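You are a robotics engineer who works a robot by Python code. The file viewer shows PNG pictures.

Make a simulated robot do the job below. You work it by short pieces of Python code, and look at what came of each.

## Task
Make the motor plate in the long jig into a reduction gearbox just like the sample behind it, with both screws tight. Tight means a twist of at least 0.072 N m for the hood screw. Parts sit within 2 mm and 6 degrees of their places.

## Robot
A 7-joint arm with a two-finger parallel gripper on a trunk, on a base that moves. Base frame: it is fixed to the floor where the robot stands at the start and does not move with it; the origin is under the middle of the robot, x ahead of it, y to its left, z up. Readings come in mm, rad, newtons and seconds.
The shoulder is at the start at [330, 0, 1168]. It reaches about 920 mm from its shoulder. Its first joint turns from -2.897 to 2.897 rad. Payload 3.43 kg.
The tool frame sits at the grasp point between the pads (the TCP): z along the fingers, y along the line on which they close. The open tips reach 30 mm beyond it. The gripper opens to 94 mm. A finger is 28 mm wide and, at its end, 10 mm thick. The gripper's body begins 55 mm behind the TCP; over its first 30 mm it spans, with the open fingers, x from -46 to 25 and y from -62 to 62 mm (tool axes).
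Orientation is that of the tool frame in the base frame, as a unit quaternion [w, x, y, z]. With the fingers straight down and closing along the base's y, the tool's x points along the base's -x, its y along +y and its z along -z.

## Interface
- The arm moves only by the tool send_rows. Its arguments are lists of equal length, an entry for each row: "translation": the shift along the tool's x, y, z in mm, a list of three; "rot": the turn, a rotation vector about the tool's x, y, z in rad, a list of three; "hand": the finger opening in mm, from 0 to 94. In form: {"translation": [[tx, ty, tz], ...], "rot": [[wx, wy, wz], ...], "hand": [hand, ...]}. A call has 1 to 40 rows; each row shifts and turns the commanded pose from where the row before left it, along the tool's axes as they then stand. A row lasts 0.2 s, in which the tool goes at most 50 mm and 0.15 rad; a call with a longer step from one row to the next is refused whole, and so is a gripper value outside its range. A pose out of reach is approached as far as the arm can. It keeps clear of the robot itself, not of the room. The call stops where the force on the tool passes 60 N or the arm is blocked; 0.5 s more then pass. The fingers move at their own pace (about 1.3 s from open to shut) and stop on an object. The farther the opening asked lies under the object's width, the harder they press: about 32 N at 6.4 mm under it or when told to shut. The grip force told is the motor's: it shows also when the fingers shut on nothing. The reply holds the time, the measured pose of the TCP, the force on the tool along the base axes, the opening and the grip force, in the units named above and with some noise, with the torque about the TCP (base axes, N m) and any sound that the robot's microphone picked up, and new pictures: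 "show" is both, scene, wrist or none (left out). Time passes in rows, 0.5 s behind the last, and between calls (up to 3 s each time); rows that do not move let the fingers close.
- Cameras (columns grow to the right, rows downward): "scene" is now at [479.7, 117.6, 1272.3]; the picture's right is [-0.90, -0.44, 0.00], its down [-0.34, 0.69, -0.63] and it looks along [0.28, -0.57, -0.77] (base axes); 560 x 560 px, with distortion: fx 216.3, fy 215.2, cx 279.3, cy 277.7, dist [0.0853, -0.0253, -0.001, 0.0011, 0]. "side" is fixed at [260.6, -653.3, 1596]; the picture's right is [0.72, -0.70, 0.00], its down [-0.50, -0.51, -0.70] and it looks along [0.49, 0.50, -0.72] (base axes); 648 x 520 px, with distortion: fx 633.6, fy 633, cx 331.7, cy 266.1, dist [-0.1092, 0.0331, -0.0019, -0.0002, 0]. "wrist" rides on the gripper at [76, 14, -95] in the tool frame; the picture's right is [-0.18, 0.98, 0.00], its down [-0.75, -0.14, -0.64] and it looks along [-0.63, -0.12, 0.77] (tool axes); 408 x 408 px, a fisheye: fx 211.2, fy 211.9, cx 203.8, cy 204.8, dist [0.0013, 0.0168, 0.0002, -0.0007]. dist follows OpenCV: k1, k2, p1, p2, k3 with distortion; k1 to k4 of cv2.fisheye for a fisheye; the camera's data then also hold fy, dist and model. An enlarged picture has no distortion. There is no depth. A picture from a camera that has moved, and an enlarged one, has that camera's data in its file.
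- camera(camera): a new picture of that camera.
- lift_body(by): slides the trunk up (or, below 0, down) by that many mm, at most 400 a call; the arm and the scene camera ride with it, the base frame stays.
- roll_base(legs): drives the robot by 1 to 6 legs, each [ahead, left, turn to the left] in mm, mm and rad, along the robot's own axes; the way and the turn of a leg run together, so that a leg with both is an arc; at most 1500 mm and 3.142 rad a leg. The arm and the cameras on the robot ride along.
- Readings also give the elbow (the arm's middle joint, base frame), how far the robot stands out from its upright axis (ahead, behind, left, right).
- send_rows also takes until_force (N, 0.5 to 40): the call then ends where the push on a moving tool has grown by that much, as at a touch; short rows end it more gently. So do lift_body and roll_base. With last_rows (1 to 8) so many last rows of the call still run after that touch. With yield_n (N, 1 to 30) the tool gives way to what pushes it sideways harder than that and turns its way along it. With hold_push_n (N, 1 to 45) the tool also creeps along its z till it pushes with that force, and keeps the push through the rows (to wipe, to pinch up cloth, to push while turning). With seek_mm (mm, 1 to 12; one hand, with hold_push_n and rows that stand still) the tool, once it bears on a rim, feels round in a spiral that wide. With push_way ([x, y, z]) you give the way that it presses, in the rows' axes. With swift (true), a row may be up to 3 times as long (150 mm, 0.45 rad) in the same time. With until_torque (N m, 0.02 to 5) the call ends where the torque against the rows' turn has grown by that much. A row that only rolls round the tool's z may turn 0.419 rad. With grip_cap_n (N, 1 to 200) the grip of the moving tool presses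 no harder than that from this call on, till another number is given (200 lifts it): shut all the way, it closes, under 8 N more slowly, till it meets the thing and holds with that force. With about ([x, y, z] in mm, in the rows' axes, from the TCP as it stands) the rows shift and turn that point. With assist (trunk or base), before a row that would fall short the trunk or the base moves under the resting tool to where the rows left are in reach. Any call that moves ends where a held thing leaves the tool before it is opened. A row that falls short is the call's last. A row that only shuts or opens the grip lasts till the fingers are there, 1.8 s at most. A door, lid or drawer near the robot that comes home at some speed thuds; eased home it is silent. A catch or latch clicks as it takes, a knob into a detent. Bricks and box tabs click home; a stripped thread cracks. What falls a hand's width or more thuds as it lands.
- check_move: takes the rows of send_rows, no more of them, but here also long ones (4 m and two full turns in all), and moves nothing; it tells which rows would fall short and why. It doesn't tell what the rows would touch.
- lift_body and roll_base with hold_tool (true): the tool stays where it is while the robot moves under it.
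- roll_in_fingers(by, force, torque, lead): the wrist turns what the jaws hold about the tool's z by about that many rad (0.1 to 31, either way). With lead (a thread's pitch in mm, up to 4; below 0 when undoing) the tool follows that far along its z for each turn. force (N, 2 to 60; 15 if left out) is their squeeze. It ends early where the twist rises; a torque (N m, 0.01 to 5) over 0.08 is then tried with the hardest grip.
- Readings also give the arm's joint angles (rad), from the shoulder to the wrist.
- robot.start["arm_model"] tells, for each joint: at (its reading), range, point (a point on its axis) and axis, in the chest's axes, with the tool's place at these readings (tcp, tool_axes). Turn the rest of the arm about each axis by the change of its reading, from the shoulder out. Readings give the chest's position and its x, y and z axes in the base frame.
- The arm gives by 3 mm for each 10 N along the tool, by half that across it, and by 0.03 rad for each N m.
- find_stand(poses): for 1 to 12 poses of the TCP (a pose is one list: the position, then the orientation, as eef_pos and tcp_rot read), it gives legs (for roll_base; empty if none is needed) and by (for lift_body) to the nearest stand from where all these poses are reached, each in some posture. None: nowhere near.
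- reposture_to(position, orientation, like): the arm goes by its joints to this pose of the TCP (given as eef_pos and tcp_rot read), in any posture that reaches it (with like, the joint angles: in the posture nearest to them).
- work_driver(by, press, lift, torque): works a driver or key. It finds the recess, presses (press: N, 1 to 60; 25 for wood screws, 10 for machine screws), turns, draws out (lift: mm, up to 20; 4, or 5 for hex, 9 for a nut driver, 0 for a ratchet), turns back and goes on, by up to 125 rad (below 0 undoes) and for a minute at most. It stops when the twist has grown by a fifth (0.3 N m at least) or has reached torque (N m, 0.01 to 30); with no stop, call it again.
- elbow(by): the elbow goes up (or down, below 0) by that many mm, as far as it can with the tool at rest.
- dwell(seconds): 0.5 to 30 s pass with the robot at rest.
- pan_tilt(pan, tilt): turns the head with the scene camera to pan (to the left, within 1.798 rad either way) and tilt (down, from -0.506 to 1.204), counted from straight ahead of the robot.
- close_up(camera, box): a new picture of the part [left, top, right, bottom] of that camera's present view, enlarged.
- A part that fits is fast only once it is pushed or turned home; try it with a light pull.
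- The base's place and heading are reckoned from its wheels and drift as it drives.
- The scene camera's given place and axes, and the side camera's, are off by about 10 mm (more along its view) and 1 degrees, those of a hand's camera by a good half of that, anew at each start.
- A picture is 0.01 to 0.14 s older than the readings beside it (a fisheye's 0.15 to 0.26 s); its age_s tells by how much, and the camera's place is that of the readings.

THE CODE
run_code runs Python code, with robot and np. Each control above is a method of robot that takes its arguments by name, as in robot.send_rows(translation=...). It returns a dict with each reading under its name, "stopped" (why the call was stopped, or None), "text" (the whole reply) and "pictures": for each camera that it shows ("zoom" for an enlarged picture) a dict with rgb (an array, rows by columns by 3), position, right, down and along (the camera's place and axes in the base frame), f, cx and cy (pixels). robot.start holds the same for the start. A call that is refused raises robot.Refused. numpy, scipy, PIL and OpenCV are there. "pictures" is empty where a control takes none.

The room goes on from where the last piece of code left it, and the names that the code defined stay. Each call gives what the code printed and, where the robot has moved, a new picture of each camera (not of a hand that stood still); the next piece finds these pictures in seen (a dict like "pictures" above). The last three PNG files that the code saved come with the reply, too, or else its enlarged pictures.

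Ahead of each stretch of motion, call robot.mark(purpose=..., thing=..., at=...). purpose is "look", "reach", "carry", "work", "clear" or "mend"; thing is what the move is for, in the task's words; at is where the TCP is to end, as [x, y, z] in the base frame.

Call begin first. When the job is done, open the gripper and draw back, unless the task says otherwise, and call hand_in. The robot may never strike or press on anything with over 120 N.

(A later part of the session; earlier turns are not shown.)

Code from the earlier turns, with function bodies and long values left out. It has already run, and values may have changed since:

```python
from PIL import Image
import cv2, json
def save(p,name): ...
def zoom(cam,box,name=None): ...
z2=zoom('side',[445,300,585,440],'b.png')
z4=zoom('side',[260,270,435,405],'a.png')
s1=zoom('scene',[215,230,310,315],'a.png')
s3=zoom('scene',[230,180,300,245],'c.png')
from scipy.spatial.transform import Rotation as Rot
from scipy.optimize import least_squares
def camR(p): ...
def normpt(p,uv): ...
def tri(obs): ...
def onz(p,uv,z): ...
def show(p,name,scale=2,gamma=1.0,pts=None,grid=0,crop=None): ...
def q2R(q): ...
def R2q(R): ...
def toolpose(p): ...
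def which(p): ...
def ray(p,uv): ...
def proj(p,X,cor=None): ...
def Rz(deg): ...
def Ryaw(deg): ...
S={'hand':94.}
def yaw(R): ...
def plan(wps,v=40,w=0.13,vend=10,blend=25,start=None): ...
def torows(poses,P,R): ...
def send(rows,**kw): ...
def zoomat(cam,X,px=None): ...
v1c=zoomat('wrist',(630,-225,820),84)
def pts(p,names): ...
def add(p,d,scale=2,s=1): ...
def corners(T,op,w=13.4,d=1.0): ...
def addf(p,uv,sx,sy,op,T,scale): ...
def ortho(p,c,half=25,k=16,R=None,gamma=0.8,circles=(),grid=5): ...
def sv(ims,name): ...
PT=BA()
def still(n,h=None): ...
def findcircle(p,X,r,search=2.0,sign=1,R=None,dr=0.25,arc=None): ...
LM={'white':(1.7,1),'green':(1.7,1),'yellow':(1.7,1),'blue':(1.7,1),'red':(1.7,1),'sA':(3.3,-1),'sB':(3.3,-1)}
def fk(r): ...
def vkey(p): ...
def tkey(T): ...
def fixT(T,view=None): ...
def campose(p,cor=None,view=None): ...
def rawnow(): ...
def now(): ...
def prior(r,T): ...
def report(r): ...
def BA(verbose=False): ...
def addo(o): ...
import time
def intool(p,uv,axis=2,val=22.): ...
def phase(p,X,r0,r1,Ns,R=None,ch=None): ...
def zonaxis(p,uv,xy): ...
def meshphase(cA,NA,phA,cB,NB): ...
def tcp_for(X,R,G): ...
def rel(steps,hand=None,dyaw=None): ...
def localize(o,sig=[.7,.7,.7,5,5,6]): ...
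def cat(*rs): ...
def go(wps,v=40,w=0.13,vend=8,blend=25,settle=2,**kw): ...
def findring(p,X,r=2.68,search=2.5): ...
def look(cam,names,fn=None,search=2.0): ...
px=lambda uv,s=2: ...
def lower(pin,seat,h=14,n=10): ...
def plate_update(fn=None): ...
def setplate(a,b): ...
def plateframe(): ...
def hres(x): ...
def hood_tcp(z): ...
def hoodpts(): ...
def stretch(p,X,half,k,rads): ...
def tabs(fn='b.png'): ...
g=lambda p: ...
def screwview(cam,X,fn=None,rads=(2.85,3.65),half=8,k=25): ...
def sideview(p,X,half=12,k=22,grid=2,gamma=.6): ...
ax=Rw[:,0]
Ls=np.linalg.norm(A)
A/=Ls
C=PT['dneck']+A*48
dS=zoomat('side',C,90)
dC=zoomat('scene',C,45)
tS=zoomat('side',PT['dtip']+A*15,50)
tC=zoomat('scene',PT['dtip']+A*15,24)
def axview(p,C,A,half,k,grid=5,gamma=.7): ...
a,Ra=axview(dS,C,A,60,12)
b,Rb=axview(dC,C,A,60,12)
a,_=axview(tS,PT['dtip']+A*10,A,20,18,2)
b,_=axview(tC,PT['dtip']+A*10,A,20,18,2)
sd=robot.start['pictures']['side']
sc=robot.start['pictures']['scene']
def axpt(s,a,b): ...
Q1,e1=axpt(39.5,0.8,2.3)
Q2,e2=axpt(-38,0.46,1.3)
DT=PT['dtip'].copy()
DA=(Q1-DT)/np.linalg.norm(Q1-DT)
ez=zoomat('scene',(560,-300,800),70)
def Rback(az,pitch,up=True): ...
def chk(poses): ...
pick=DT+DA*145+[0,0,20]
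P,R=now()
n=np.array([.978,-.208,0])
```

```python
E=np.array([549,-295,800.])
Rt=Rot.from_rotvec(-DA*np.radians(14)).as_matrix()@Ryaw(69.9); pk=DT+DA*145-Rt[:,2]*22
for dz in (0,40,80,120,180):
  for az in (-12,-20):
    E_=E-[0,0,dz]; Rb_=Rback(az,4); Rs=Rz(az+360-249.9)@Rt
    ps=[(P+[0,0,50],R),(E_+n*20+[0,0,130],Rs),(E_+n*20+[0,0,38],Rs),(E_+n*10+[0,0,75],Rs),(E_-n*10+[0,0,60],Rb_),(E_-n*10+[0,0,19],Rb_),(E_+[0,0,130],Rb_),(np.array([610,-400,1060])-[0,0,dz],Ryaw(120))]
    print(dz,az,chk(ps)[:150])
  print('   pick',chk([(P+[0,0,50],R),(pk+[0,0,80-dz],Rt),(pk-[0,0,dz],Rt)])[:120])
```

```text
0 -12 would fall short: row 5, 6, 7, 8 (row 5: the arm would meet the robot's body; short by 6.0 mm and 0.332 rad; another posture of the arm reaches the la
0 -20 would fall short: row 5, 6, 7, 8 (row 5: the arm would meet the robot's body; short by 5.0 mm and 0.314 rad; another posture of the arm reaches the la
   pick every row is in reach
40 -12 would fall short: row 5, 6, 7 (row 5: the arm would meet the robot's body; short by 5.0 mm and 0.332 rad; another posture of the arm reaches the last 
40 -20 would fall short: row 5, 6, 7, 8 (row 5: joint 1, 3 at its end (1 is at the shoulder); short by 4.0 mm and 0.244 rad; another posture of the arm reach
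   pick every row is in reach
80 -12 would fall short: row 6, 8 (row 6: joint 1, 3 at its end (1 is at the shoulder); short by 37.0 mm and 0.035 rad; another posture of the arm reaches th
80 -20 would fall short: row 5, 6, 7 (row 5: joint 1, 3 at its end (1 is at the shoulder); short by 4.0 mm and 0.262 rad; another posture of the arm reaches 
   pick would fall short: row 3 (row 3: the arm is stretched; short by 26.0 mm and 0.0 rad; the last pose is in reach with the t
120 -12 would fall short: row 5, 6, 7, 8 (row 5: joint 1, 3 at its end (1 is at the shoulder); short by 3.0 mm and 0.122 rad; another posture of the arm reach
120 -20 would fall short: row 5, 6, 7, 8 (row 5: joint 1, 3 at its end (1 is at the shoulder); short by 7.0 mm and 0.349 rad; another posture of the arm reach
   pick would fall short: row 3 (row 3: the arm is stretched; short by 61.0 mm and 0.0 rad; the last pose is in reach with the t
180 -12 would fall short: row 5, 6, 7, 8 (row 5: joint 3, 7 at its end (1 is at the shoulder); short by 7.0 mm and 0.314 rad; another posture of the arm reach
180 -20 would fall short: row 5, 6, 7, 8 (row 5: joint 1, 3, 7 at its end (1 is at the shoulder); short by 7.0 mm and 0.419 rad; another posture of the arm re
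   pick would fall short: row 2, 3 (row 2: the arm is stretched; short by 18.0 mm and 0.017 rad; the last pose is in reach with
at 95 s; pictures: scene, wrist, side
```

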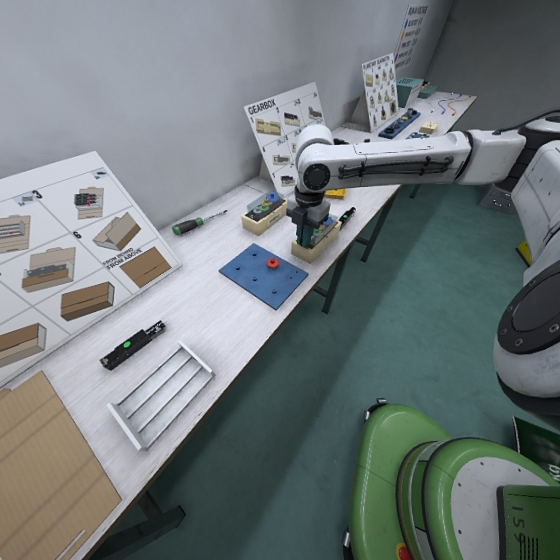

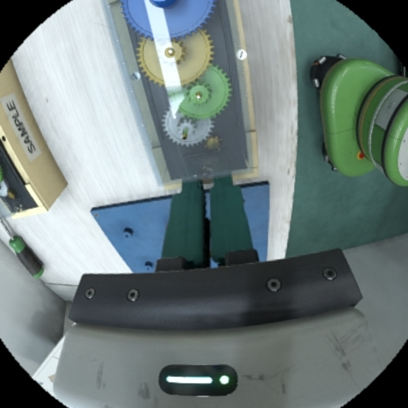

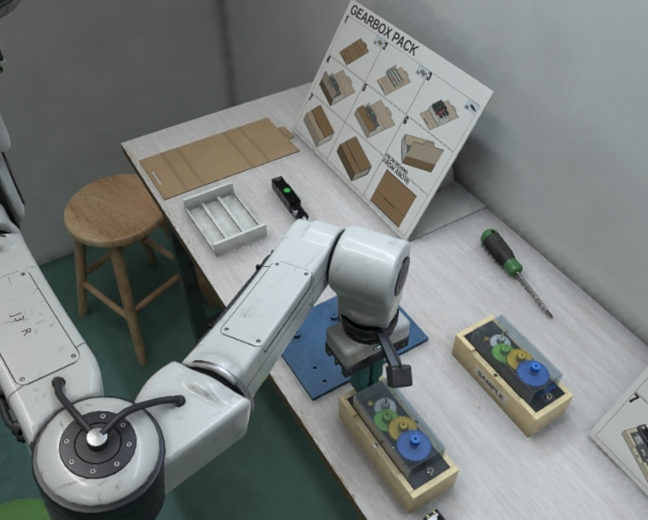

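```python
def seq(tilt=14,az=-12):
    Rt=Rot.from_rotvec(-DA*np.radians(tilt)).as_matrix()@Ryaw(69.9); pk=DT+DA*145-Rt[:,2]*22
    Rb_=Rback(az,4); Rs=Rz(az+360-249.9)@Rt
    return [(pk+[0,0,80],Rt),(pk,Rt),(pk+[0,0,80],Rt),(E+n*20+[0,0,130],Rs),(E+n*20+[0,0,38],Rs),(E+n*10+[0,0,75],Rs),(E-n*10+[0,0,60],Rb_),(E-n*10+[0,0,19],Rb_),(E+[0,0,130],Rb_),(np.array([610,-400,1060]),Ryaw(140))]
def chkbase(dx,dy,th,dz=0,**kw):
    B=Rz(th); return chk([(P+[0,0,50],R)]+[(B.T@(a-[dx,dy,dz]),B.T@b) for a,b in seq(**kw)])
t=time.time()
for th in (0,-12,-20,-30):
  for sx,sy in ((330,0),(350,50),(380,100),(400,150)):
    dx=sx-330*np.cos(np.radians(th)); dy=sy-330*np.sin(np.radians(th))
    print(th,(sx,sy),round(dx),round(dy),chkbase(dx,dy,th)[:125])
print(time.time()-t,'stool',onz(sd,(113,208),450),onz(sd,(113,208),650),onz(sd,(130,330),0),onz(sd,(85,310),0))
```

```text
0 (330, 0) 0 0 would fall short: row 8, 9, 10, 11 (row 8: joint 1 at its end (1 is at the shoulder); short by 2.0 mm and 0.122 rad; another 
0 (350, 50) 20 50 every row is in reach
0 (380, 100) 50 100 would fall short: row 8 (row 8: joint 7 at its end (1 is at the shoulder); short by 20.0 mm and 1.239 rad; another posture of
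0 (400, 150) 70 150 would fall short: row 3, 5, 6, 7, 8, 9, 10, 11 (row 3: the arm is stretched; short by 20.0 mm and 0.0 rad; another posture of
-12 (330, 0) 7 69 would fall short: row 11 (row 11: the arm would meet the robot's body; short by 59.0 mm and 0.506 rad; another posture of the
-12 (350, 50) 27 119 every row is in reach
-12 (380, 100) 57 169 would fall short: row 8 (row 8: joint 7 at its end (1 is at the shoulder); short by 20.0 mm and 1.239 rad; another posture of
-12 (400, 150) 77 219 would fall short: row 3, 5, 6, 7, 8, 9, 10, 11 (row 3: the arm is stretched; short by 29.0 mm and 0.0 rad; another posture of
-20 (330, 0) 20 113 would fall short: row 11 (row 11: the arm would meet the robot's body; short by 59.0 mm and 0.506 rad; another posture of the
-20 (350, 50) 40 163 every row is in reach
-20 (380, 100) 70 213 would fall short: row 8 (row 8: joint 7 at its end (1 is at the shoulder); short by 20.0 mm and 1.222 rad; another posture of
-20 (400, 150) 90 263 would fall short: row 3, 5, 6, 7, 8, 9, 10, 11 (row 3: the arm is stretched; short by 30.0 mm and 0.0 rad; another posture of
-30 (330, 0) 44 165 would fall short: row 11 (row 11: the arm would meet the robot's body; short by 58.0 mm and 0.506 rad; another posture of the
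-30 (350, 50) 64 215 every row is in reach
-30 (380, 100) 94 265 would fall short: row 8 (row 8: joint 7 at its end (1 is at the shoulder); short by 20.0 mm and 1.222 rad; another posture of
-30 (400, 150) 114 315 would fall short: row 3, 5, 6, 7, 8, 9, 10, 11 (row 3: the arm is stretched; short by 27.0 mm and 0.0 rad; another posture of
35.06568670272827 stool [739.69 718.73 450.  ] [656.02 478.79 650.  ] [658.61 689.85  -0.  ] [592.38 867.22   0.  ]
at 95 s; pictures: scene, wrist, side
```

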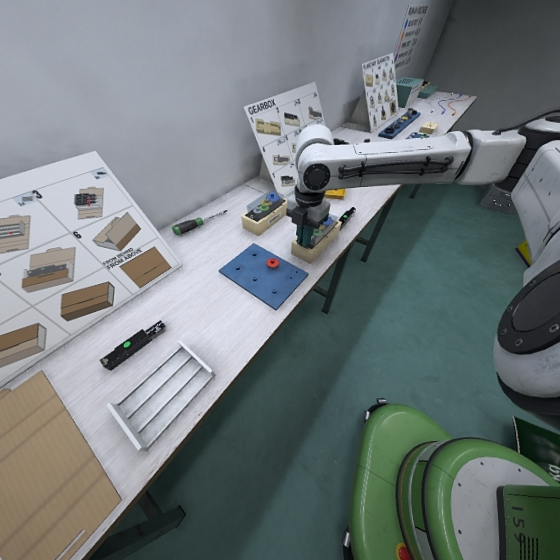

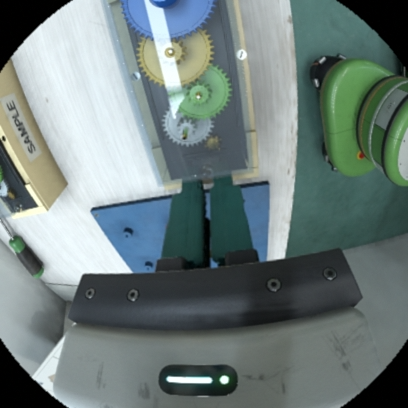

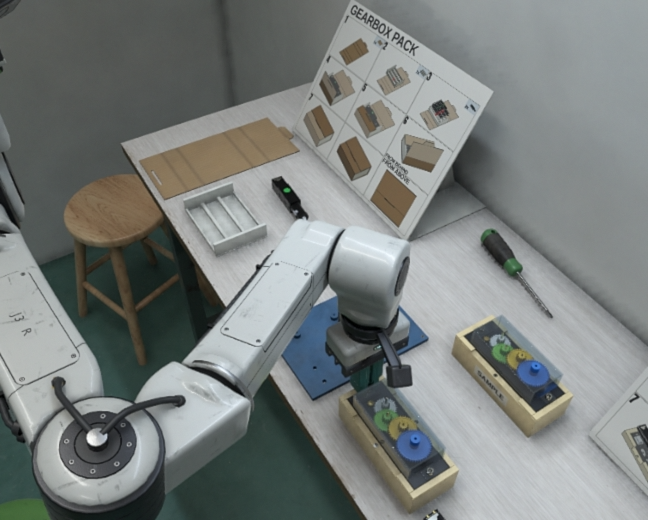

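```python
P,R=now()
robot.mark(purpose='clear',thing='second hood screw',at=(P+[0,0,45]).round(1).tolist())
r=send(still(2,18))
Rt=Rot.from_rotvec(-DA*np.radians(14)).as_matrix()@Ryaw(69.9); pk=DT+DA*152-Rt[:,2]*23
robot.mark(purpose='reach',thing='screwdriver',at=pk.round(1).tolist())
P,R=now()
wps=[(P-ax*6+[0,0,50],None,18),((900,-295,935),Rt,44),(pk-Rt[:,2]*75,Rt,44),(pk-Rt[:,2]*36,Rt,44)]
rows=plan(wps+[(pk,Rt,44)],38,0.13,6,18); ck=robot.check_move(**rows)['text']; print(ck); assert 'every' in ck
r=go(wps,v=38,vend=6,blend=18,settle=4)
print(r['joint angles'],r['elbow'],r['chest position'])
Cd=DT+DA*105
dW=zoomat('wrist',Cd,170); a,Rw_=axview(dW,Cd,DA,110,7,10); sv(a[500:1040],'a.png'); print(Rw_[:,1])
SC={}; ims=[]
for nme in ('h1','h2'):
    X=PT[nme]+[0,0,10]
    for cam,w in (('side',40),('scene',20)):
        p=zoomat(cam,X,w); SC[nme,cam]=p; ims.append(stretch(p,X,8,24,(2.85,3.65)))
sv(ims,'b.png')
v=zoomat('scene',PT['pin2'],50); show(v,'c.png',1.5,0.7)
```

```text
t 96.2 stop: None | P [ 626.22 -340.78  887.91] fk [ 626.97 -340.22  887.8 ] yaw 77.77 tilt [-1.7  -0.48] F [0.5, 0.5, 0.4] T [-0.01, -0.03, 0.0] open 18.3 grip 0.0
    {'mean force': [-0.29, 0.27, 0.39]}
every row is in reach
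t 100.4 stop: None | P [1002.74 -292.38  875.38] fk [1003.41 -292.03  875.14] yaw 69.15 tilt [228.48 -86.  ] F [-0.5, 0.4, 0.4] T [-0.03, 0.01, -0.02] open 44.0 grip 0.1
    {'mean force': [0.0, 0.18, 0.08]}
[0.78, 1.414, -1.604, 0.946, 1.33, -1.241, -0.998] [615.8, -229.6, 1106.1] [329.7, -0.7, 1167.3]
[-0.88  0.35 -0.31]
at 100 s; pictures: scene, wrist, side, a.png, b.png, c.png
```

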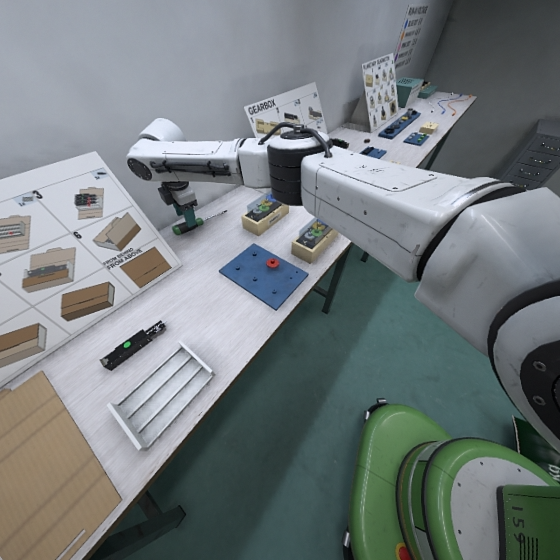

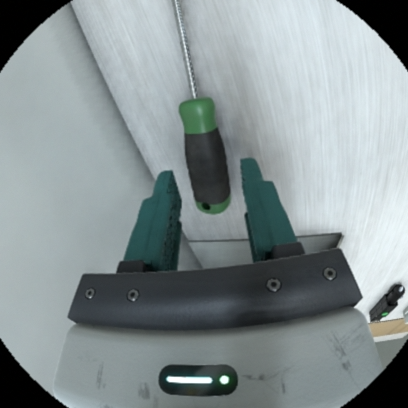

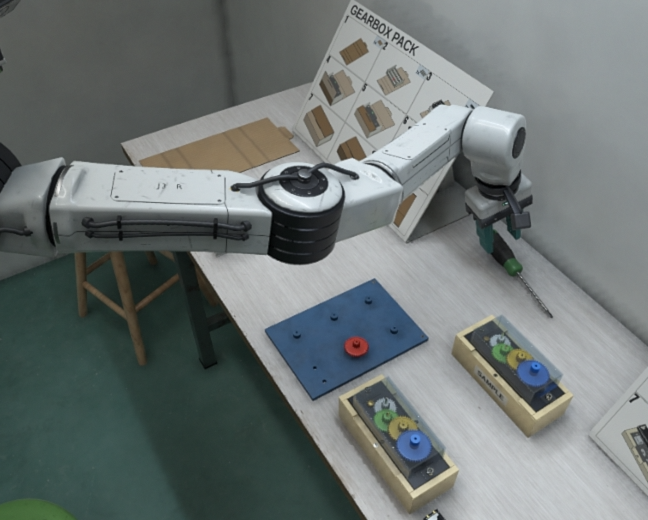

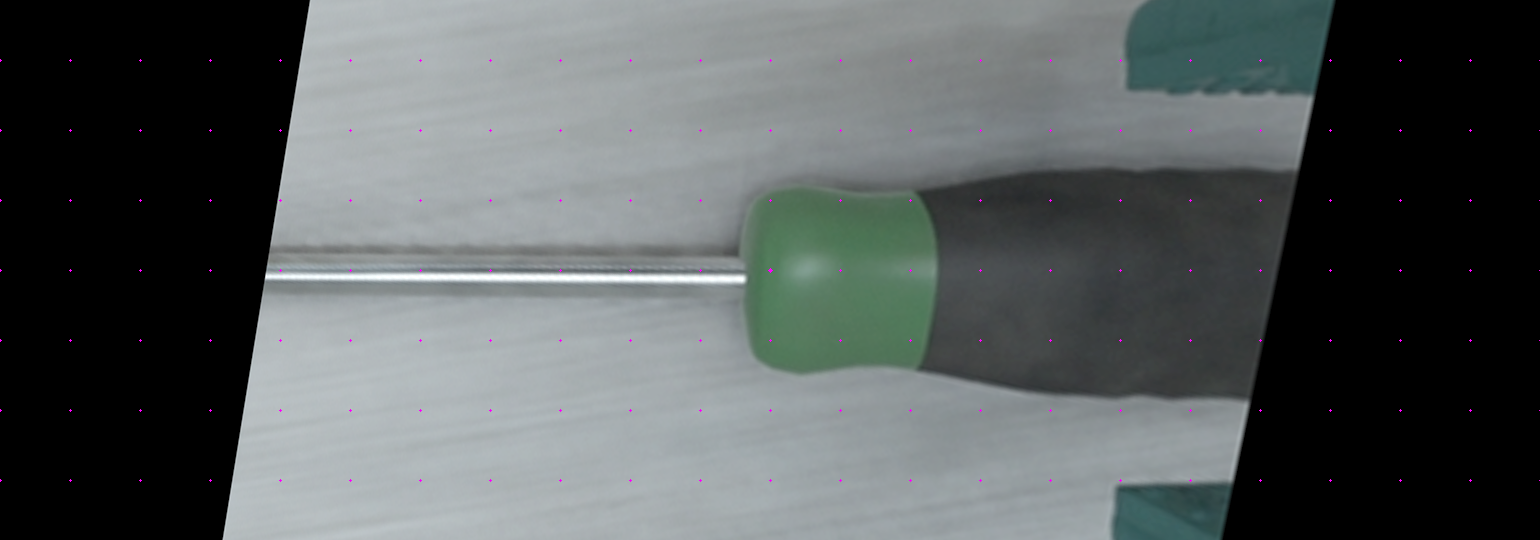

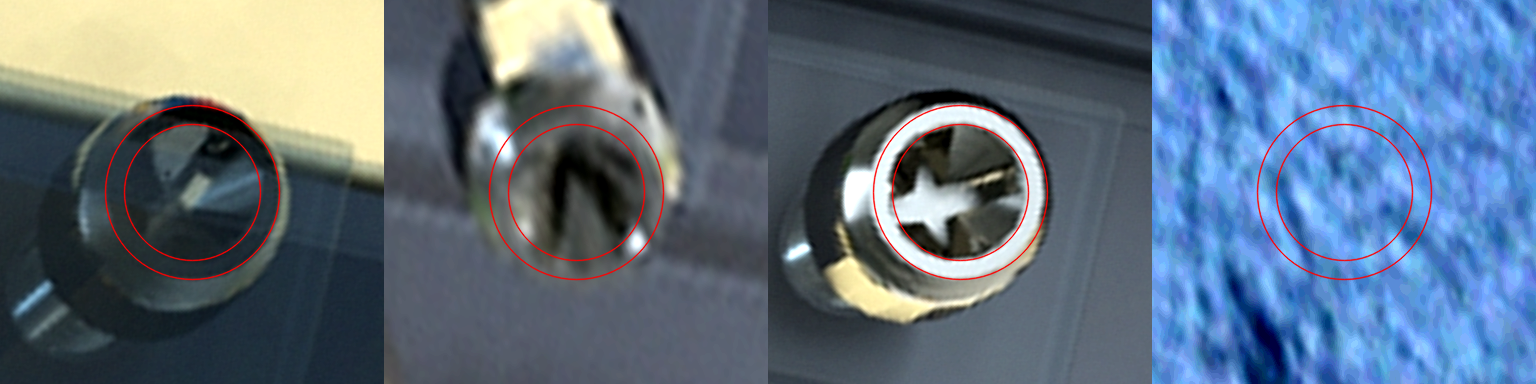

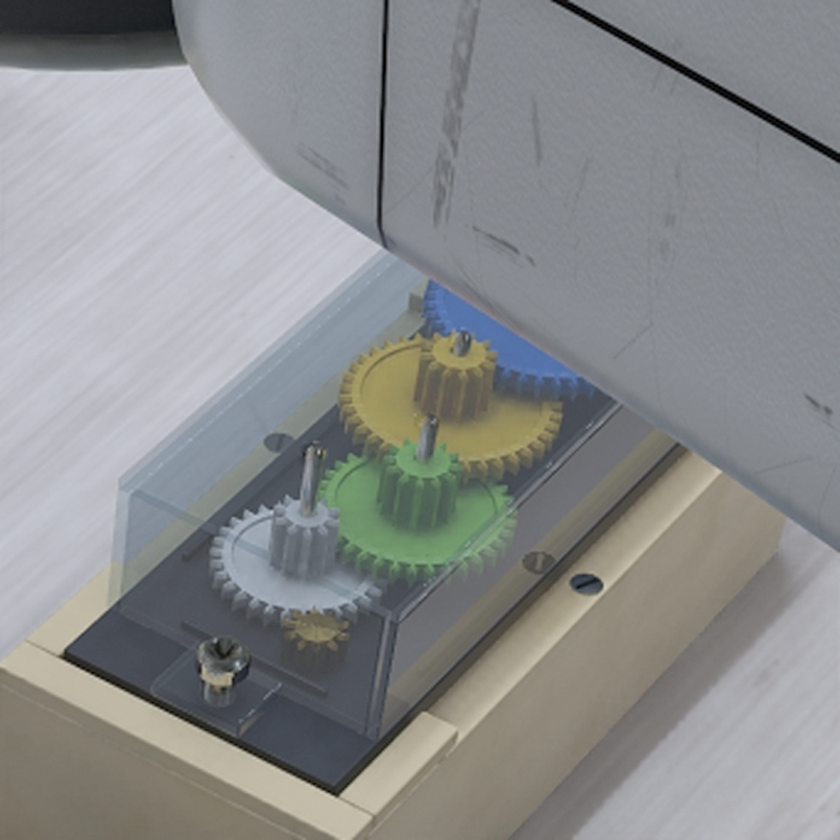

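```python
HOME_IMG={'side':dS,'scene':dC,'tip':tS}
pk2=pk-1.9*Rw_[:,1]; Rt2=Rz(-0.5)@Rt
r=send(plan([(pk2-Rt[:,2]*26,Rt2,44),(pk2,Rt2,44)],v=5,vend=4,blend=4),until_force=4)
assert r['stopped'] is None
r=send(still(3,0),grip_cap_n=25)
PICK=now(); PICKfk=fk(r)[0]
def driverview(cam,T,A,fn=None,L=(0,205),k=7,px_=None):
    """strip along the driver's axis from several enlarged pictures"""
    ims=[]
    for s in np.arange(L[0]+15,L[1]+20,45):
        X=T+A*s; p=zoomat(cam,X,px_ or {'wrist':150,'scene':36,'side':70}[cam]); a,Rv=axview(p,X,A,22.5,k,5); ims.append(a)
    return np.hstack(ims),Rv[:,1]
a,u=driverview('wrist',DT,DA); b,u2=driverview('side',DT,DA); print(u,u2); sv(np.vstack([a,b]),'a.png')
```

```text
t 102.5 stop: None | P [1012.86 -296.06  840.73] fk [1012.66 -297.4   839.57] yaw 68.11 tilt [225.09 -89.1 ] F [-0.7, 0.0, 0.5] T [-0.01, 0.02, 0.02] open 44.0 grip 0.0
t 103.9 stop: None | P [1013.56 -295.9   841.29] fk [1014.59 -296.23  840.83] yaw 68.06 tilt [223.08 -89.46] F [-1.1, 0.3, 0.6] T [0.02, 0.05, -0.01] open 33.2 grip 24.3
    {'mean force': [-0.44, 0.44, 0.6]}
[-0.88  0.35 -0.32] [-0.75  0.32 -0.58]
at 104 s; pictures: scene, wrist, side, a.png
```

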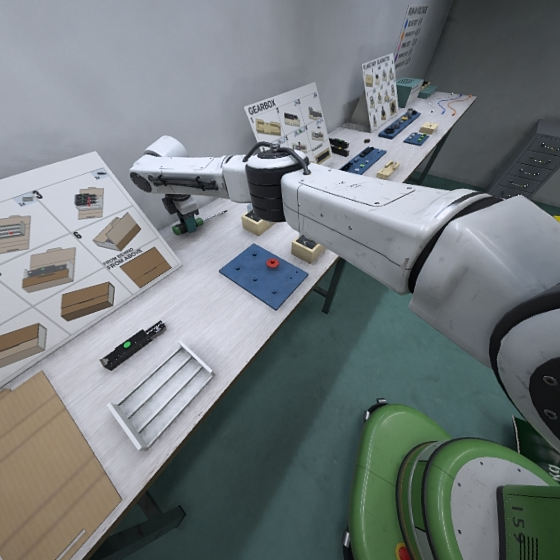

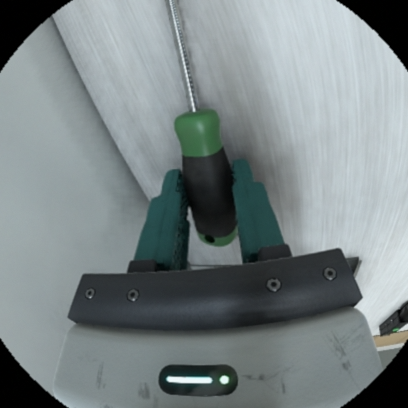

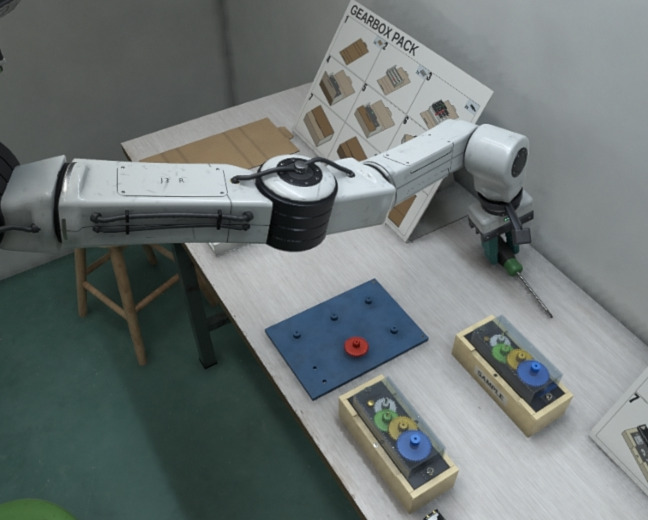

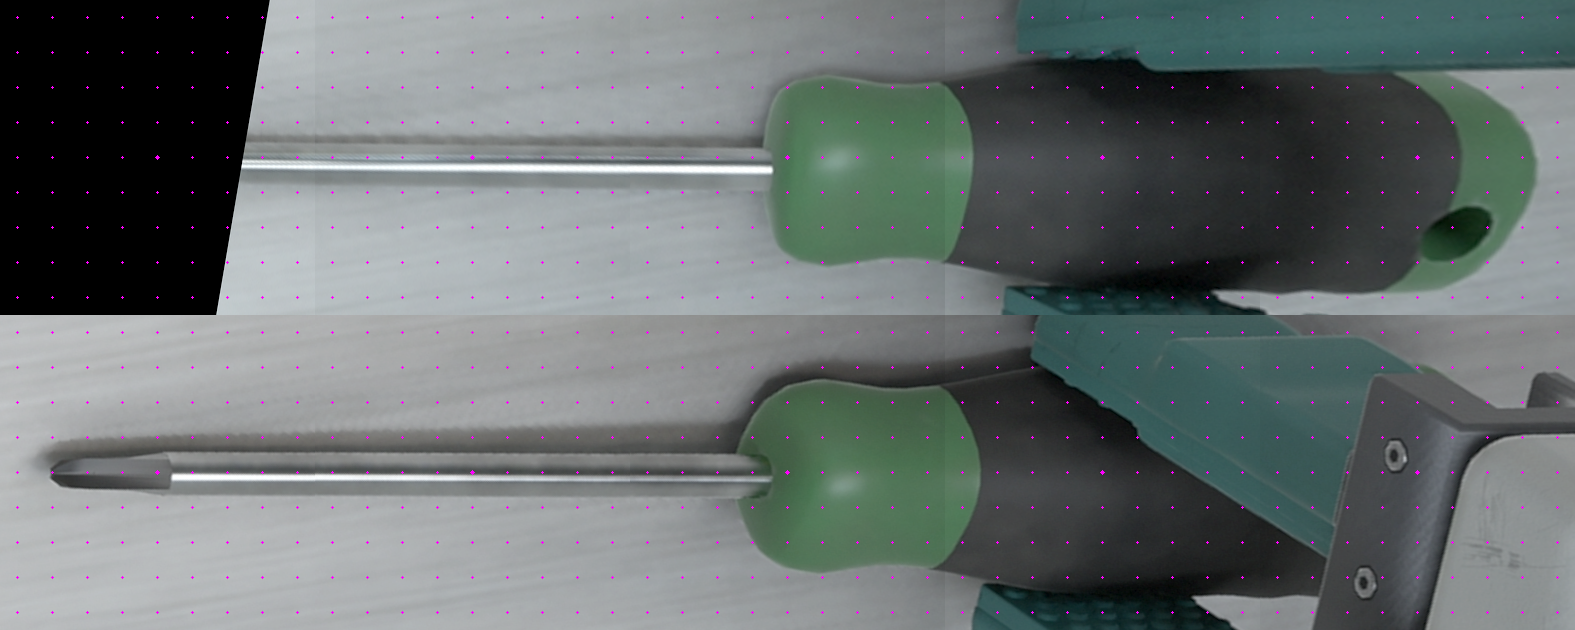

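```python
P,R=now(); t_=DT-0.4*u; b_=DT+DA*205-2.8*u; dTt=R.T@(t_-P); dAt=R.T@(b_-t_)/np.linalg.norm(b_-t_); print(dTt,dAt)
az0=np.degrees(np.arctan2(*(t_-b_)[1::-1])); print(az0)
n=np.array([np.cos(np.radians(-12.1)),np.sin(np.radians(-12.1)),0]); m=np.array([-n[1],n[0],0])
print('edge',np.array([551.5,-290,0])@n,np.array([535.5,-360,0])@n,'tray side',np.array([583,-282.5,0])@m,'jig side',np.array([593,-325.5,0])@m, 'tray front',np.array([583,-282.5,0])@n,'jig front',np.array([593,-325.5,0])@n)
E=n*599.6+m*(-175.0)+[0,0,800]; print(E)
def setpose():
    B=Rz(-12.1-az0); Rs=B@PICK[1]; s165=PICK[1]@(dTt+dAt*165); Ps=E-B@s165; Ps[2]=PICK[0][2]; return Ps,Rs
Ps,Rs=setpose(); Rb_=Rback(-12.1,4.2); Pb=E+[0,0,18.3]
lift=[(P-R[:,2]*70,R),(np.array([930,-280,950.]),Rz(15)@R)]
rest=[(Ps+[0,0,105],Rs),(Ps,Rs),(Ps-Rs[:,2]*40,Rs),(Pb-n*15+[0,0,45],Rb_),(Pb,Rb_),(Pb+[0,0,110],Rb_),(np.array([615,-380,1060]),Ryaw(140))]
for th in (-12,-20):
  for sx,sy in ((330,45),(345,35),(345,60),(360,50),(330,75)):
    dx=sx-330*np.cos(np.radians(th)); dy=sy-330*np.sin(np.radians(th)); B=Rz(th); T=lambda L:[(B.T@(a-[dx,dy,0]),B.T@b) for a,b in L]
    print(th,(sx,sy),round(dx),round(dy),chk(lift+T(rest))[:110],'| back:',chk(lift+T([lift[0],PICK]))[:90])
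```

```text
[152.51   0.08  35.9 ] [-1.    0.   -0.08]
-110.75668036087755
edge 600.0368383144796 599.0656059296094 tray side -154.01614221137814 jig side -193.96463576296 tray front 629.2648710505971 jig front 648.0563016230475
[ 549.6 -296.8  800. ]
-12 (330, 45) 7 114 every row is in reach | back: would fall short: row 4 (row 4: the arm is stretched; short by 21.0 mm and 0.0 rad; the la
-12 (345, 35) 22 104 every row is in reach | back: every row is in reach
-12 (345, 60) 22 129 every row is in reach | back: every row is in reach
-12 (360, 50) 37 119 every row is in reach | back: every row is in reach
-12 (330, 75) 7 144 every row is in reach | back: would fall short: row 4 (row 4: the arm is stretched; short by 58.0 mm and 0.0 rad; no cle
-20 (330, 45) 20 158 every row is in reach | back: would fall short: row 4 (row 4: the arm is stretched; short by 19.0 mm and 0.0 rad; the la
-20 (345, 35) 35 148 every row is in reach | back: every row is in reach
-20 (345, 60) 35 173 every row is in reach | back: every row is in reach
-20 (360, 50) 50 163 every row is in reach | back: every row is in reach
-20 (330, 75) 20 188 every row is in reach | back: would fall short: row 4 (row 4: the arm is stretched; short by 58.0 mm and 0.0 rad; no cle
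at 104 s; pictures: scene, wrist, side
```

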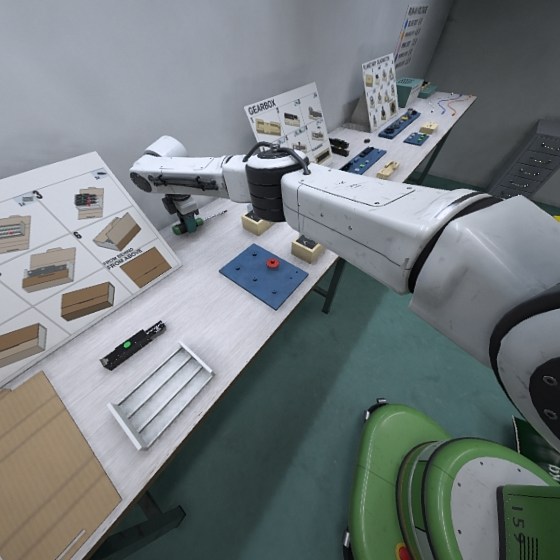

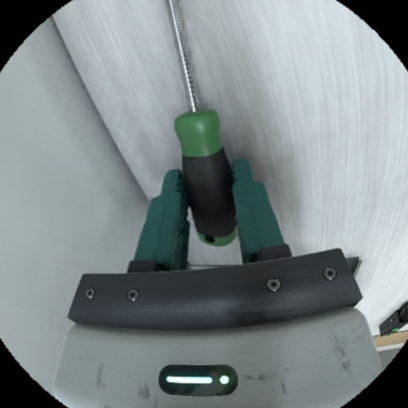

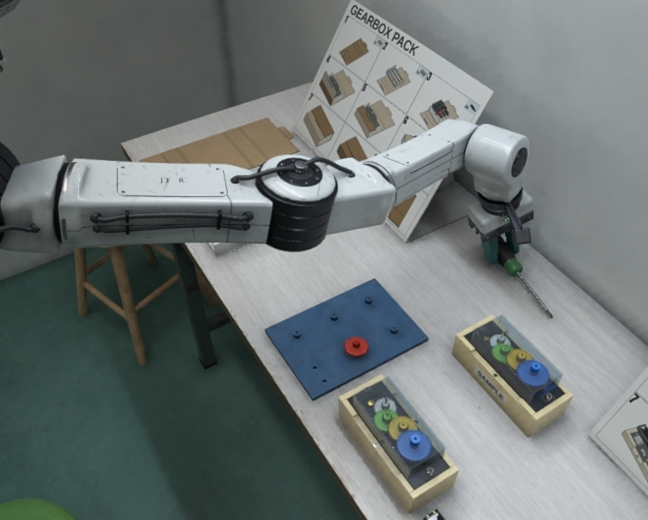

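```python
robot.mark(purpose='carry',thing='screwdriver',at=Ps.round(1).tolist())
r=go([(P-R[:,2]*100,None,None),(np.array([935,-275,955.]),Rz(15)@R,None)],v=30,vend=15,blend=30,settle=0)
assert r['stopped'] is None and r['opening']>30
r=report(robot.roll_base(legs=[[20,119,-0.21]]))
print(r['robot x, y, heading'],r['chest position'])
o=look('scene',['red','jA','bluetop'],fn='a.png',search=6)
```

```text
t 105.9 stop: None | P [ 934.08 -275.47  954.67] fk [ 934.5  -274.25  953.72] yaw 83.02 tilt [244.37 -23.94] F [0.3, 0.0, -1.6] T [0.03, 0.04, 0.02] open 33.2 grip 25.1
t 107.3 stop: None | P [ 890.92 -340.76  954.04] fk [ 892.02 -339.69  953.58] yaw 71.27 tilt [234.72 -75.34] F [0.0, -0.8, -0.3] T [0.03, 0.01, -0.02] open 33.2 grip 24.9
[32.4, 120.8, -0.206] [355.3, 51.8, 1166.6]
scene red d [0.56 5.46] r 1.55 sc 1.00
scene jA d [1.5  5.01] r 2.60 sc 0.85
scene bluetop d [1.28 5.01] r 1.52 sc 0.87
at 107 s; pictures: scene, wrist, side, a.png
```

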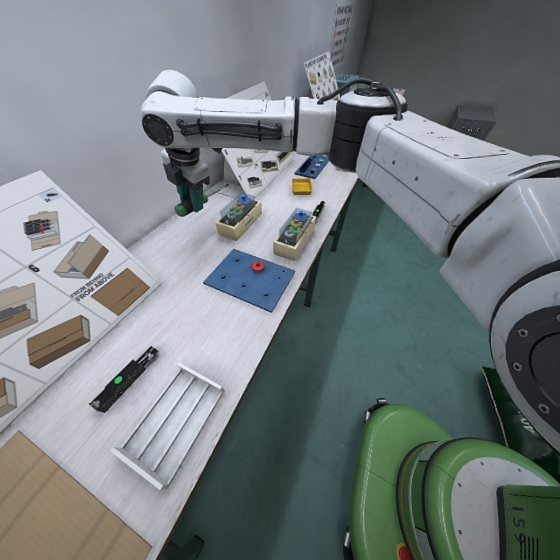

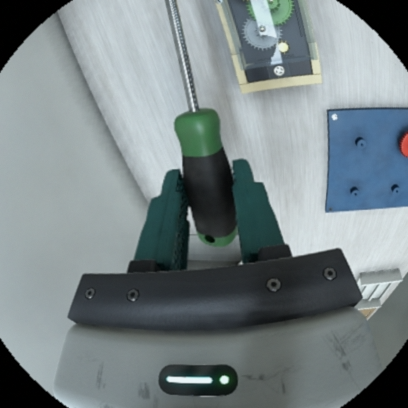

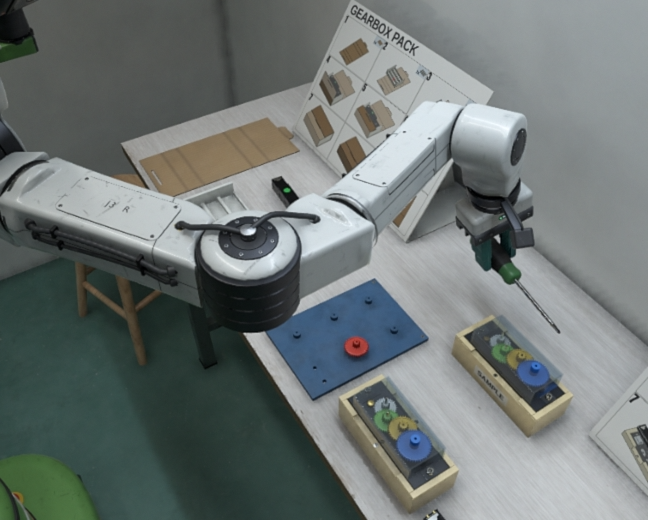

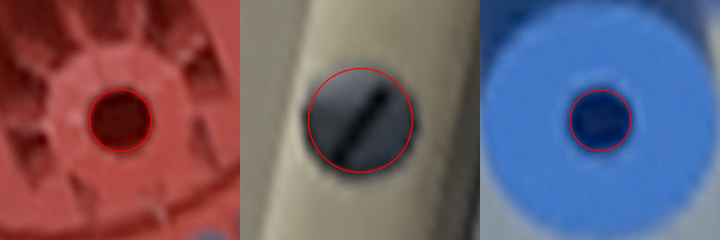

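```python
print(seen['side']['position'],seen['side']['along']*100)
# landmarks by matching top views of old and new pictures
def match(pold,X,cam,half=14,search=9,k=10,px_=50):
    pn=zoomat(cam,X,px_); a=ortho(pold,X,half,k,grid=0,gamma=1); b=ortho(pn,X,half+search,k,grid=0,gamma=1)
    s=cv2.matchTemplate(b,a,cv2.TM_CCOEFF_NORMED); j,i=np.unravel_index(s.argmax(),s.shape)
    return np.array([i/k-search,search-j/k,0]),s.max()
PT['Sblue']=tri([(z2,(397,241)),(s3,(338,127))])[0]; LM['Sblue']=(1.65,1); print(PT['Sblue'])
o2=look('scene',['Sblue'],search=7)
prs=[(PT[nm],onz(p,uv,PT[nm][2])) for nm,p,uv in o[:2]+o2]
dot=tri([(sd,(286,191)),(sc,(127,344))]); print(dot)
for nm,pold,X in [('trayscrew1',s1,tri([(z4,(419,52)),(s1,(39,267))])[0]),('trayscrew2',s1,tri([(z4,(600,255)),(s1,(228,117))])[0]),('corner',ez,np.array([583,-282.5,807.2])),('corner2',s1,np.array([614.3,-136.4,807.2]))]:
    d,s_=match(pold,X,'scene',half=9); print(nm,X,d,s_); prs.append((X,X+d))
s=least_squares(lambda x:np.concatenate([(Rz(x[2])@b+[x[0],x[1],0]-a)[:2] for a,b in prs]),[0,0,0],loss='soft_l1',f_scale=.3); print(s.x,s.fun)
ODO={'R':Rz(s.x[2]),'t':np.array([s.x[0],s.x[1],0])}
def odo(p):
    if which(p)!='side' and 'odo' not in p:
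        p['odo']=1; p['position']=ODO['R']@p['position']+ODO['t']
        for k_ in ('right','down','along'): p[k_]=ODO['R']@p[k_]
        p.pop('_R',None)
    return p
def cam_(c): return odo(dict(robot.camera(camera=c)['pictures'][c]))
def zoom(cam,box,name=None): return odo(dict(robot.close_up(camera=cam,box=box)['pictures']['zoom']))
def zoomat(cam,X,px=None):
    p=cam_(cam); u=proj(p,np.array(X,float)); H,W=p['rgb'].shape[:2]
    hw=(px or W/6)/2; hh=hw*H/W
    u=[np.clip(u[0],hw,W-hw),np.clip(u[1],hh,H-hh)]
    return zoom(cam,[int(u[0]-hw),int(u[1]-hh),int(u[0]+hw),int(u[1]+hh)])
def rawnow(): return toolpose(cam_('wrist'))
fk0=fk
def fk(r):
    a,b=fk0(r); return ODO['R']@a+ODO['t'],ODO['R']@b
def prior(r,T):
    e=ODO['R']@np.array(r['eef_pos'])+ODO['t']-[0.8,0.2,-1.0]; f=fk(r)[0]-[0.8,0,-0.6]
    return np.r_[0.4*(e-T[0])+0.2*(f-T[0]),0,0,0]
r=report(S['r']); P,R=now()
a,u=driverview('side',P+R@dTt,R@dAt); b,u2=driverview('wrist',P+R@dTt,R@dAt); sv(np.vstack([a,b]),'a.png')
```

```text
[ 260.6 -653.3 1596. ] [ 48.58  50.14 -71.6 ]
[ 802.48 -493.64  888.22]
scene Sblue d [1.89 6.14] r 1.46 sc 0.86
(array([849.22,  80.01, 827.  ]), array([1.66, 1.66]))
trayscrew1 [ 810.92 -185.45  808.31] [-0.1  6.5  0. ] 0.9774423
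trayscrew2 [ 782.03 -318.55  808.23] [0.8 6.1 0. ] 0.9858205
corner [ 583.  -282.5  807.2] [1.  4.8 0. ] 0.9870012
corner2 [ 614.3 -136.4  807.2] [0.6 5.2 0. ] 0.9781795
[ 0.79 -1.74 -0.32] [-0.11 -0.1   0.04  0.06 -0.04 -0.06 -0.32  0.26 -0.16  0.01  0.24 -0.18  0.65  0.05]
t 107.3 stop: None | P [ 889.71 -347.31  954.1 ] fk [ 890.91 -346.39  953.58] yaw 70.96 tilt [234.3  -76.64] F [0.0, -0.8, -0.3] T [0.03, 0.01, -0.02] open 33.2 grip 24.9
at 107 s; pictures: a.png
```

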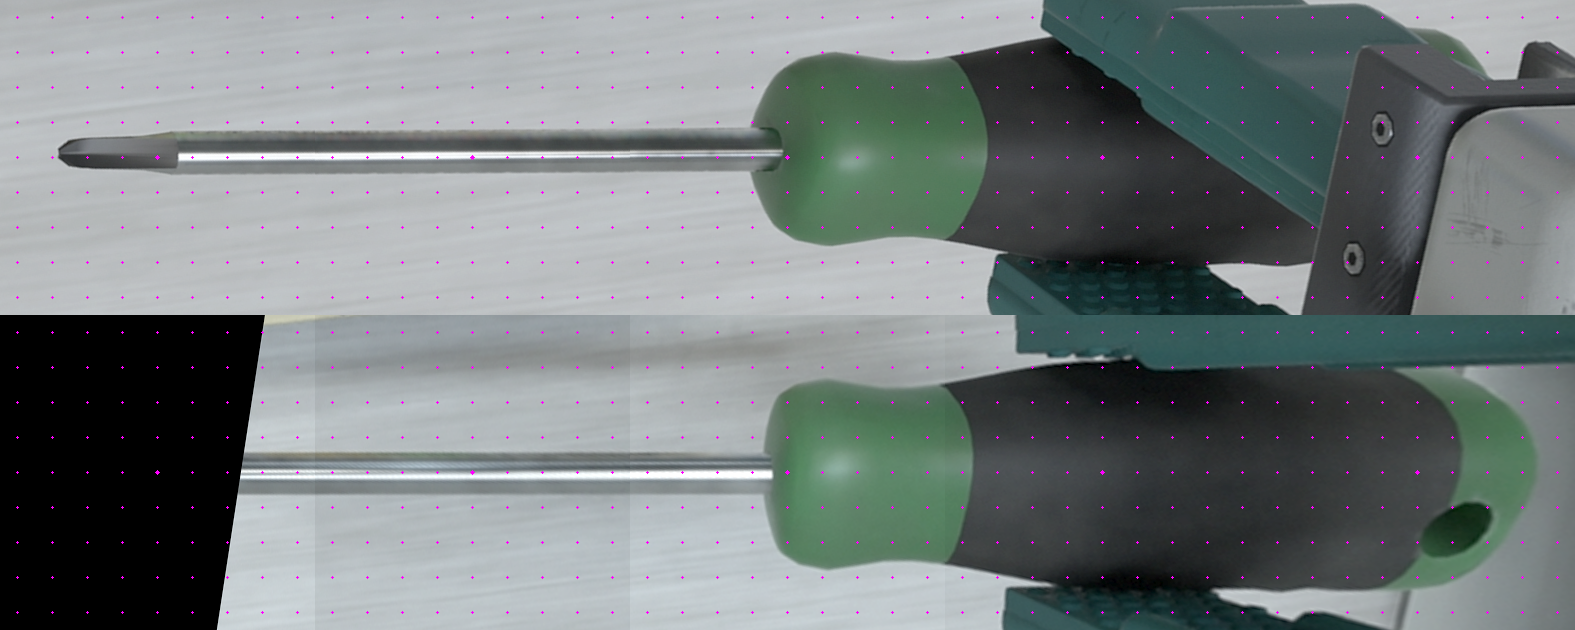

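```python
E=n*599.6+m*(-174.0)+[0,0,800]; Ps,Rs=setpose(); Pb=E+[0,0,18.3]
wps=[(Ps+n*25+[0,0,112],Rs,None),(Ps+[0,0,80],Rs,None),(Ps+[0,0,8],Rs,None)]
rest=[(a,b) for a,b,_ in wps]+[(Ps,Rs),(Ps-Rs[:,2]*40,Rs),(Pb-n*15+[0,0,45],Rb_),(Pb,Rb_),(Pb+[0,0,110],Rb_),(np.array([615,-380,1060]),Ryaw(140))]
ck=chk(rest); print(ck); assert 'every' in ck
r=go(wps,v=36,w=0.12,vend=6,blend=20,settle=3)
print(r['joint angles'],r['elbow'],r['chest position'])
o=look('wrist',['red'],search=4); localize(o,sig=[1,1,.7,2,2,5]); P,R=now(); print('off',(P-Ps)@n,(P-Ps)@m,(P-Ps)[2])
v=zoomat('scene',E+n*40,70); show(v,'a.png',1.5,0.8)
```

```text
every row is in reach
t 112.2 stop: None | P [ 560.36 -301.95  850.73] fk [ 561.21 -301.32  849.55] yaw 166.81 tilt [ 56.28 232.36] F [0.5, 0.4, -1.9] T [0.01, 0.06, -0.01] open 33.2 grip 24.5
    {'mean force': [-0.12, 0.3, -0.72]}
[1.871, 1.34, -1.737, 2.162, 1.517, -1.487, -2.817] [212.9, -280.4, 1075.5] [354.9, 51.4, 1166.5]
wrist red d [0.86 0.64] r 1.51 sc 1.05
view shift [-0.67 -0.3  -0.3  -0.11  0.36 -0.37] res mm [0.01 0.  ]
off -0.8624734201224906 1.1960458340636824 9.143736253413977
at 112 s; pictures: scene, wrist, side, a.png
```

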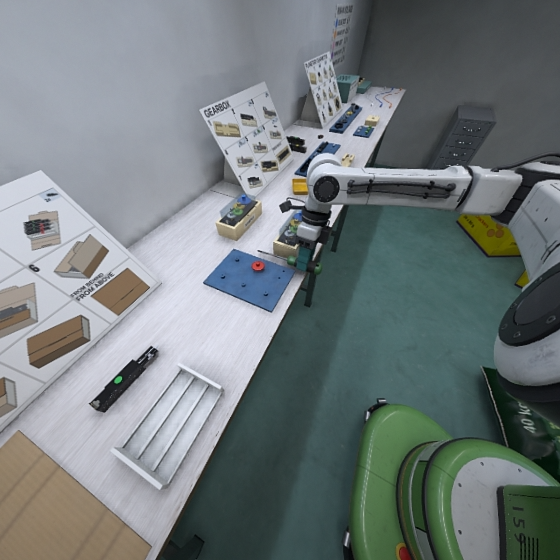

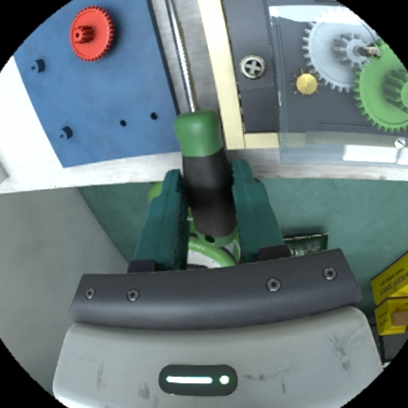

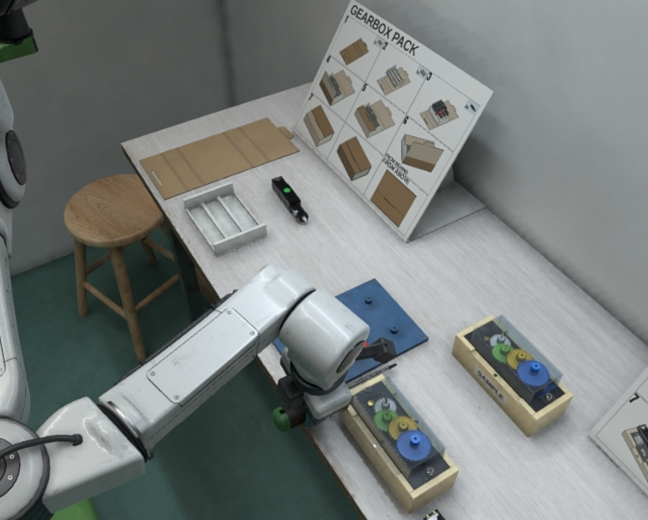

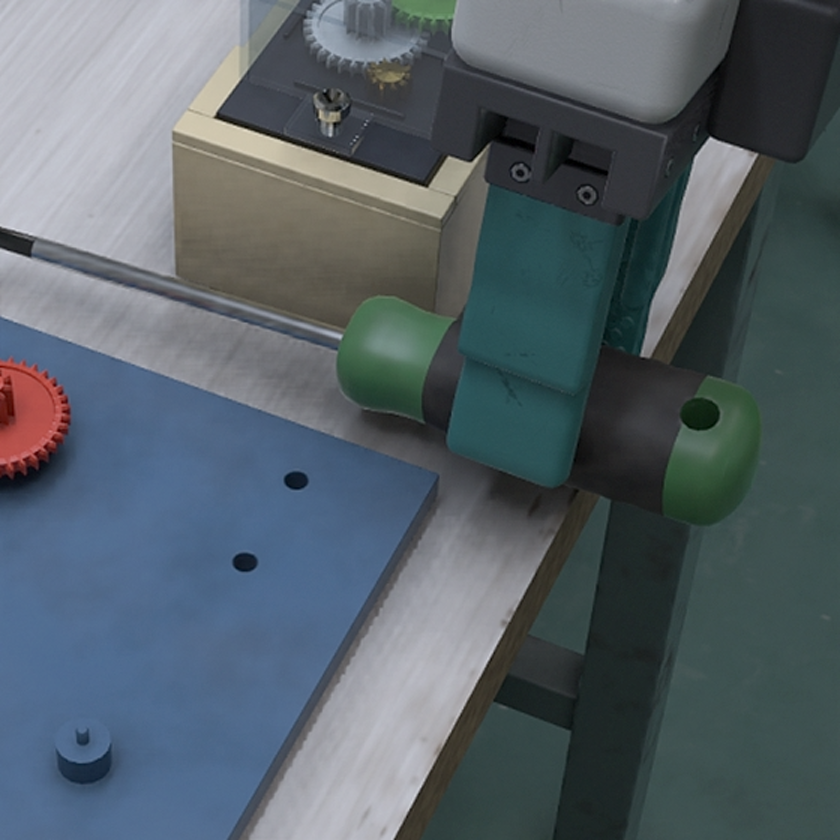

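```python
X=PT['h1']+[0,0,10]; SC['h1','wrist']=zoomat('wrist',X,50)
d=Ps-P
r=send(rel([[d[0],d[1],-3],[0,0,-3]]+[[0,0,-1]]*6),until_force=2)
assert r['stopped'] is not None
SET=now()
r=send(still(4,44))
P,R=now(); T_=SET[0]+SET[1]@dTt; A_=SET[1]@dAt
a,u=driverview('scene',T_,A_); b,u2=driverview('wrist',T_,A_); sv(np.vstack([a,b]),'a.png'); print(u,u2,T_,A_)
sv(ortho(SC['h1','wrist'],X,8,30,circles=(2.85,3.65),grid=0),'b.png')
```

```text
t 114.3 stop: stopped in row 8: the force on the tool changed by as much as was asked; the commanded pose now lies on the row's line, as far along as the tool got | P [ 560.94 -304.52  840.84] fk [ 561.67 -303.92  840.21] yaw 166.74 tilt [ 56.34 231.08] F [0.5, -0.2, -0.7] T [-0.02, 0.02, -0.01] open 33.2 grip 24.3
    {'stopped in row 8': "the force on the tool changed by as much as was asked; the commanded pose now lies on the row's line, as far along as the tool got"}
t 115.4 stop: None | P [ 559.53 -305.04  840.59] fk [ 560.96 -304.33  840.31] yaw 166.81 tilt [ 55.08 232.26] F [-0.4, 1.1, 0.0] T [0.02, -0.01, -0.02] open 44.6 grip 0.0
    {'mean force': [-0.03, 0.13, -0.12]}
[-0.1  -0.73  0.68] [-0.22 -0.92 -0.34] [ 711.37 -331.35  806.22] [-0.98  0.21  0.07]
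at 115 s; pictures: scene, wrist, side, a.png, b.png
```

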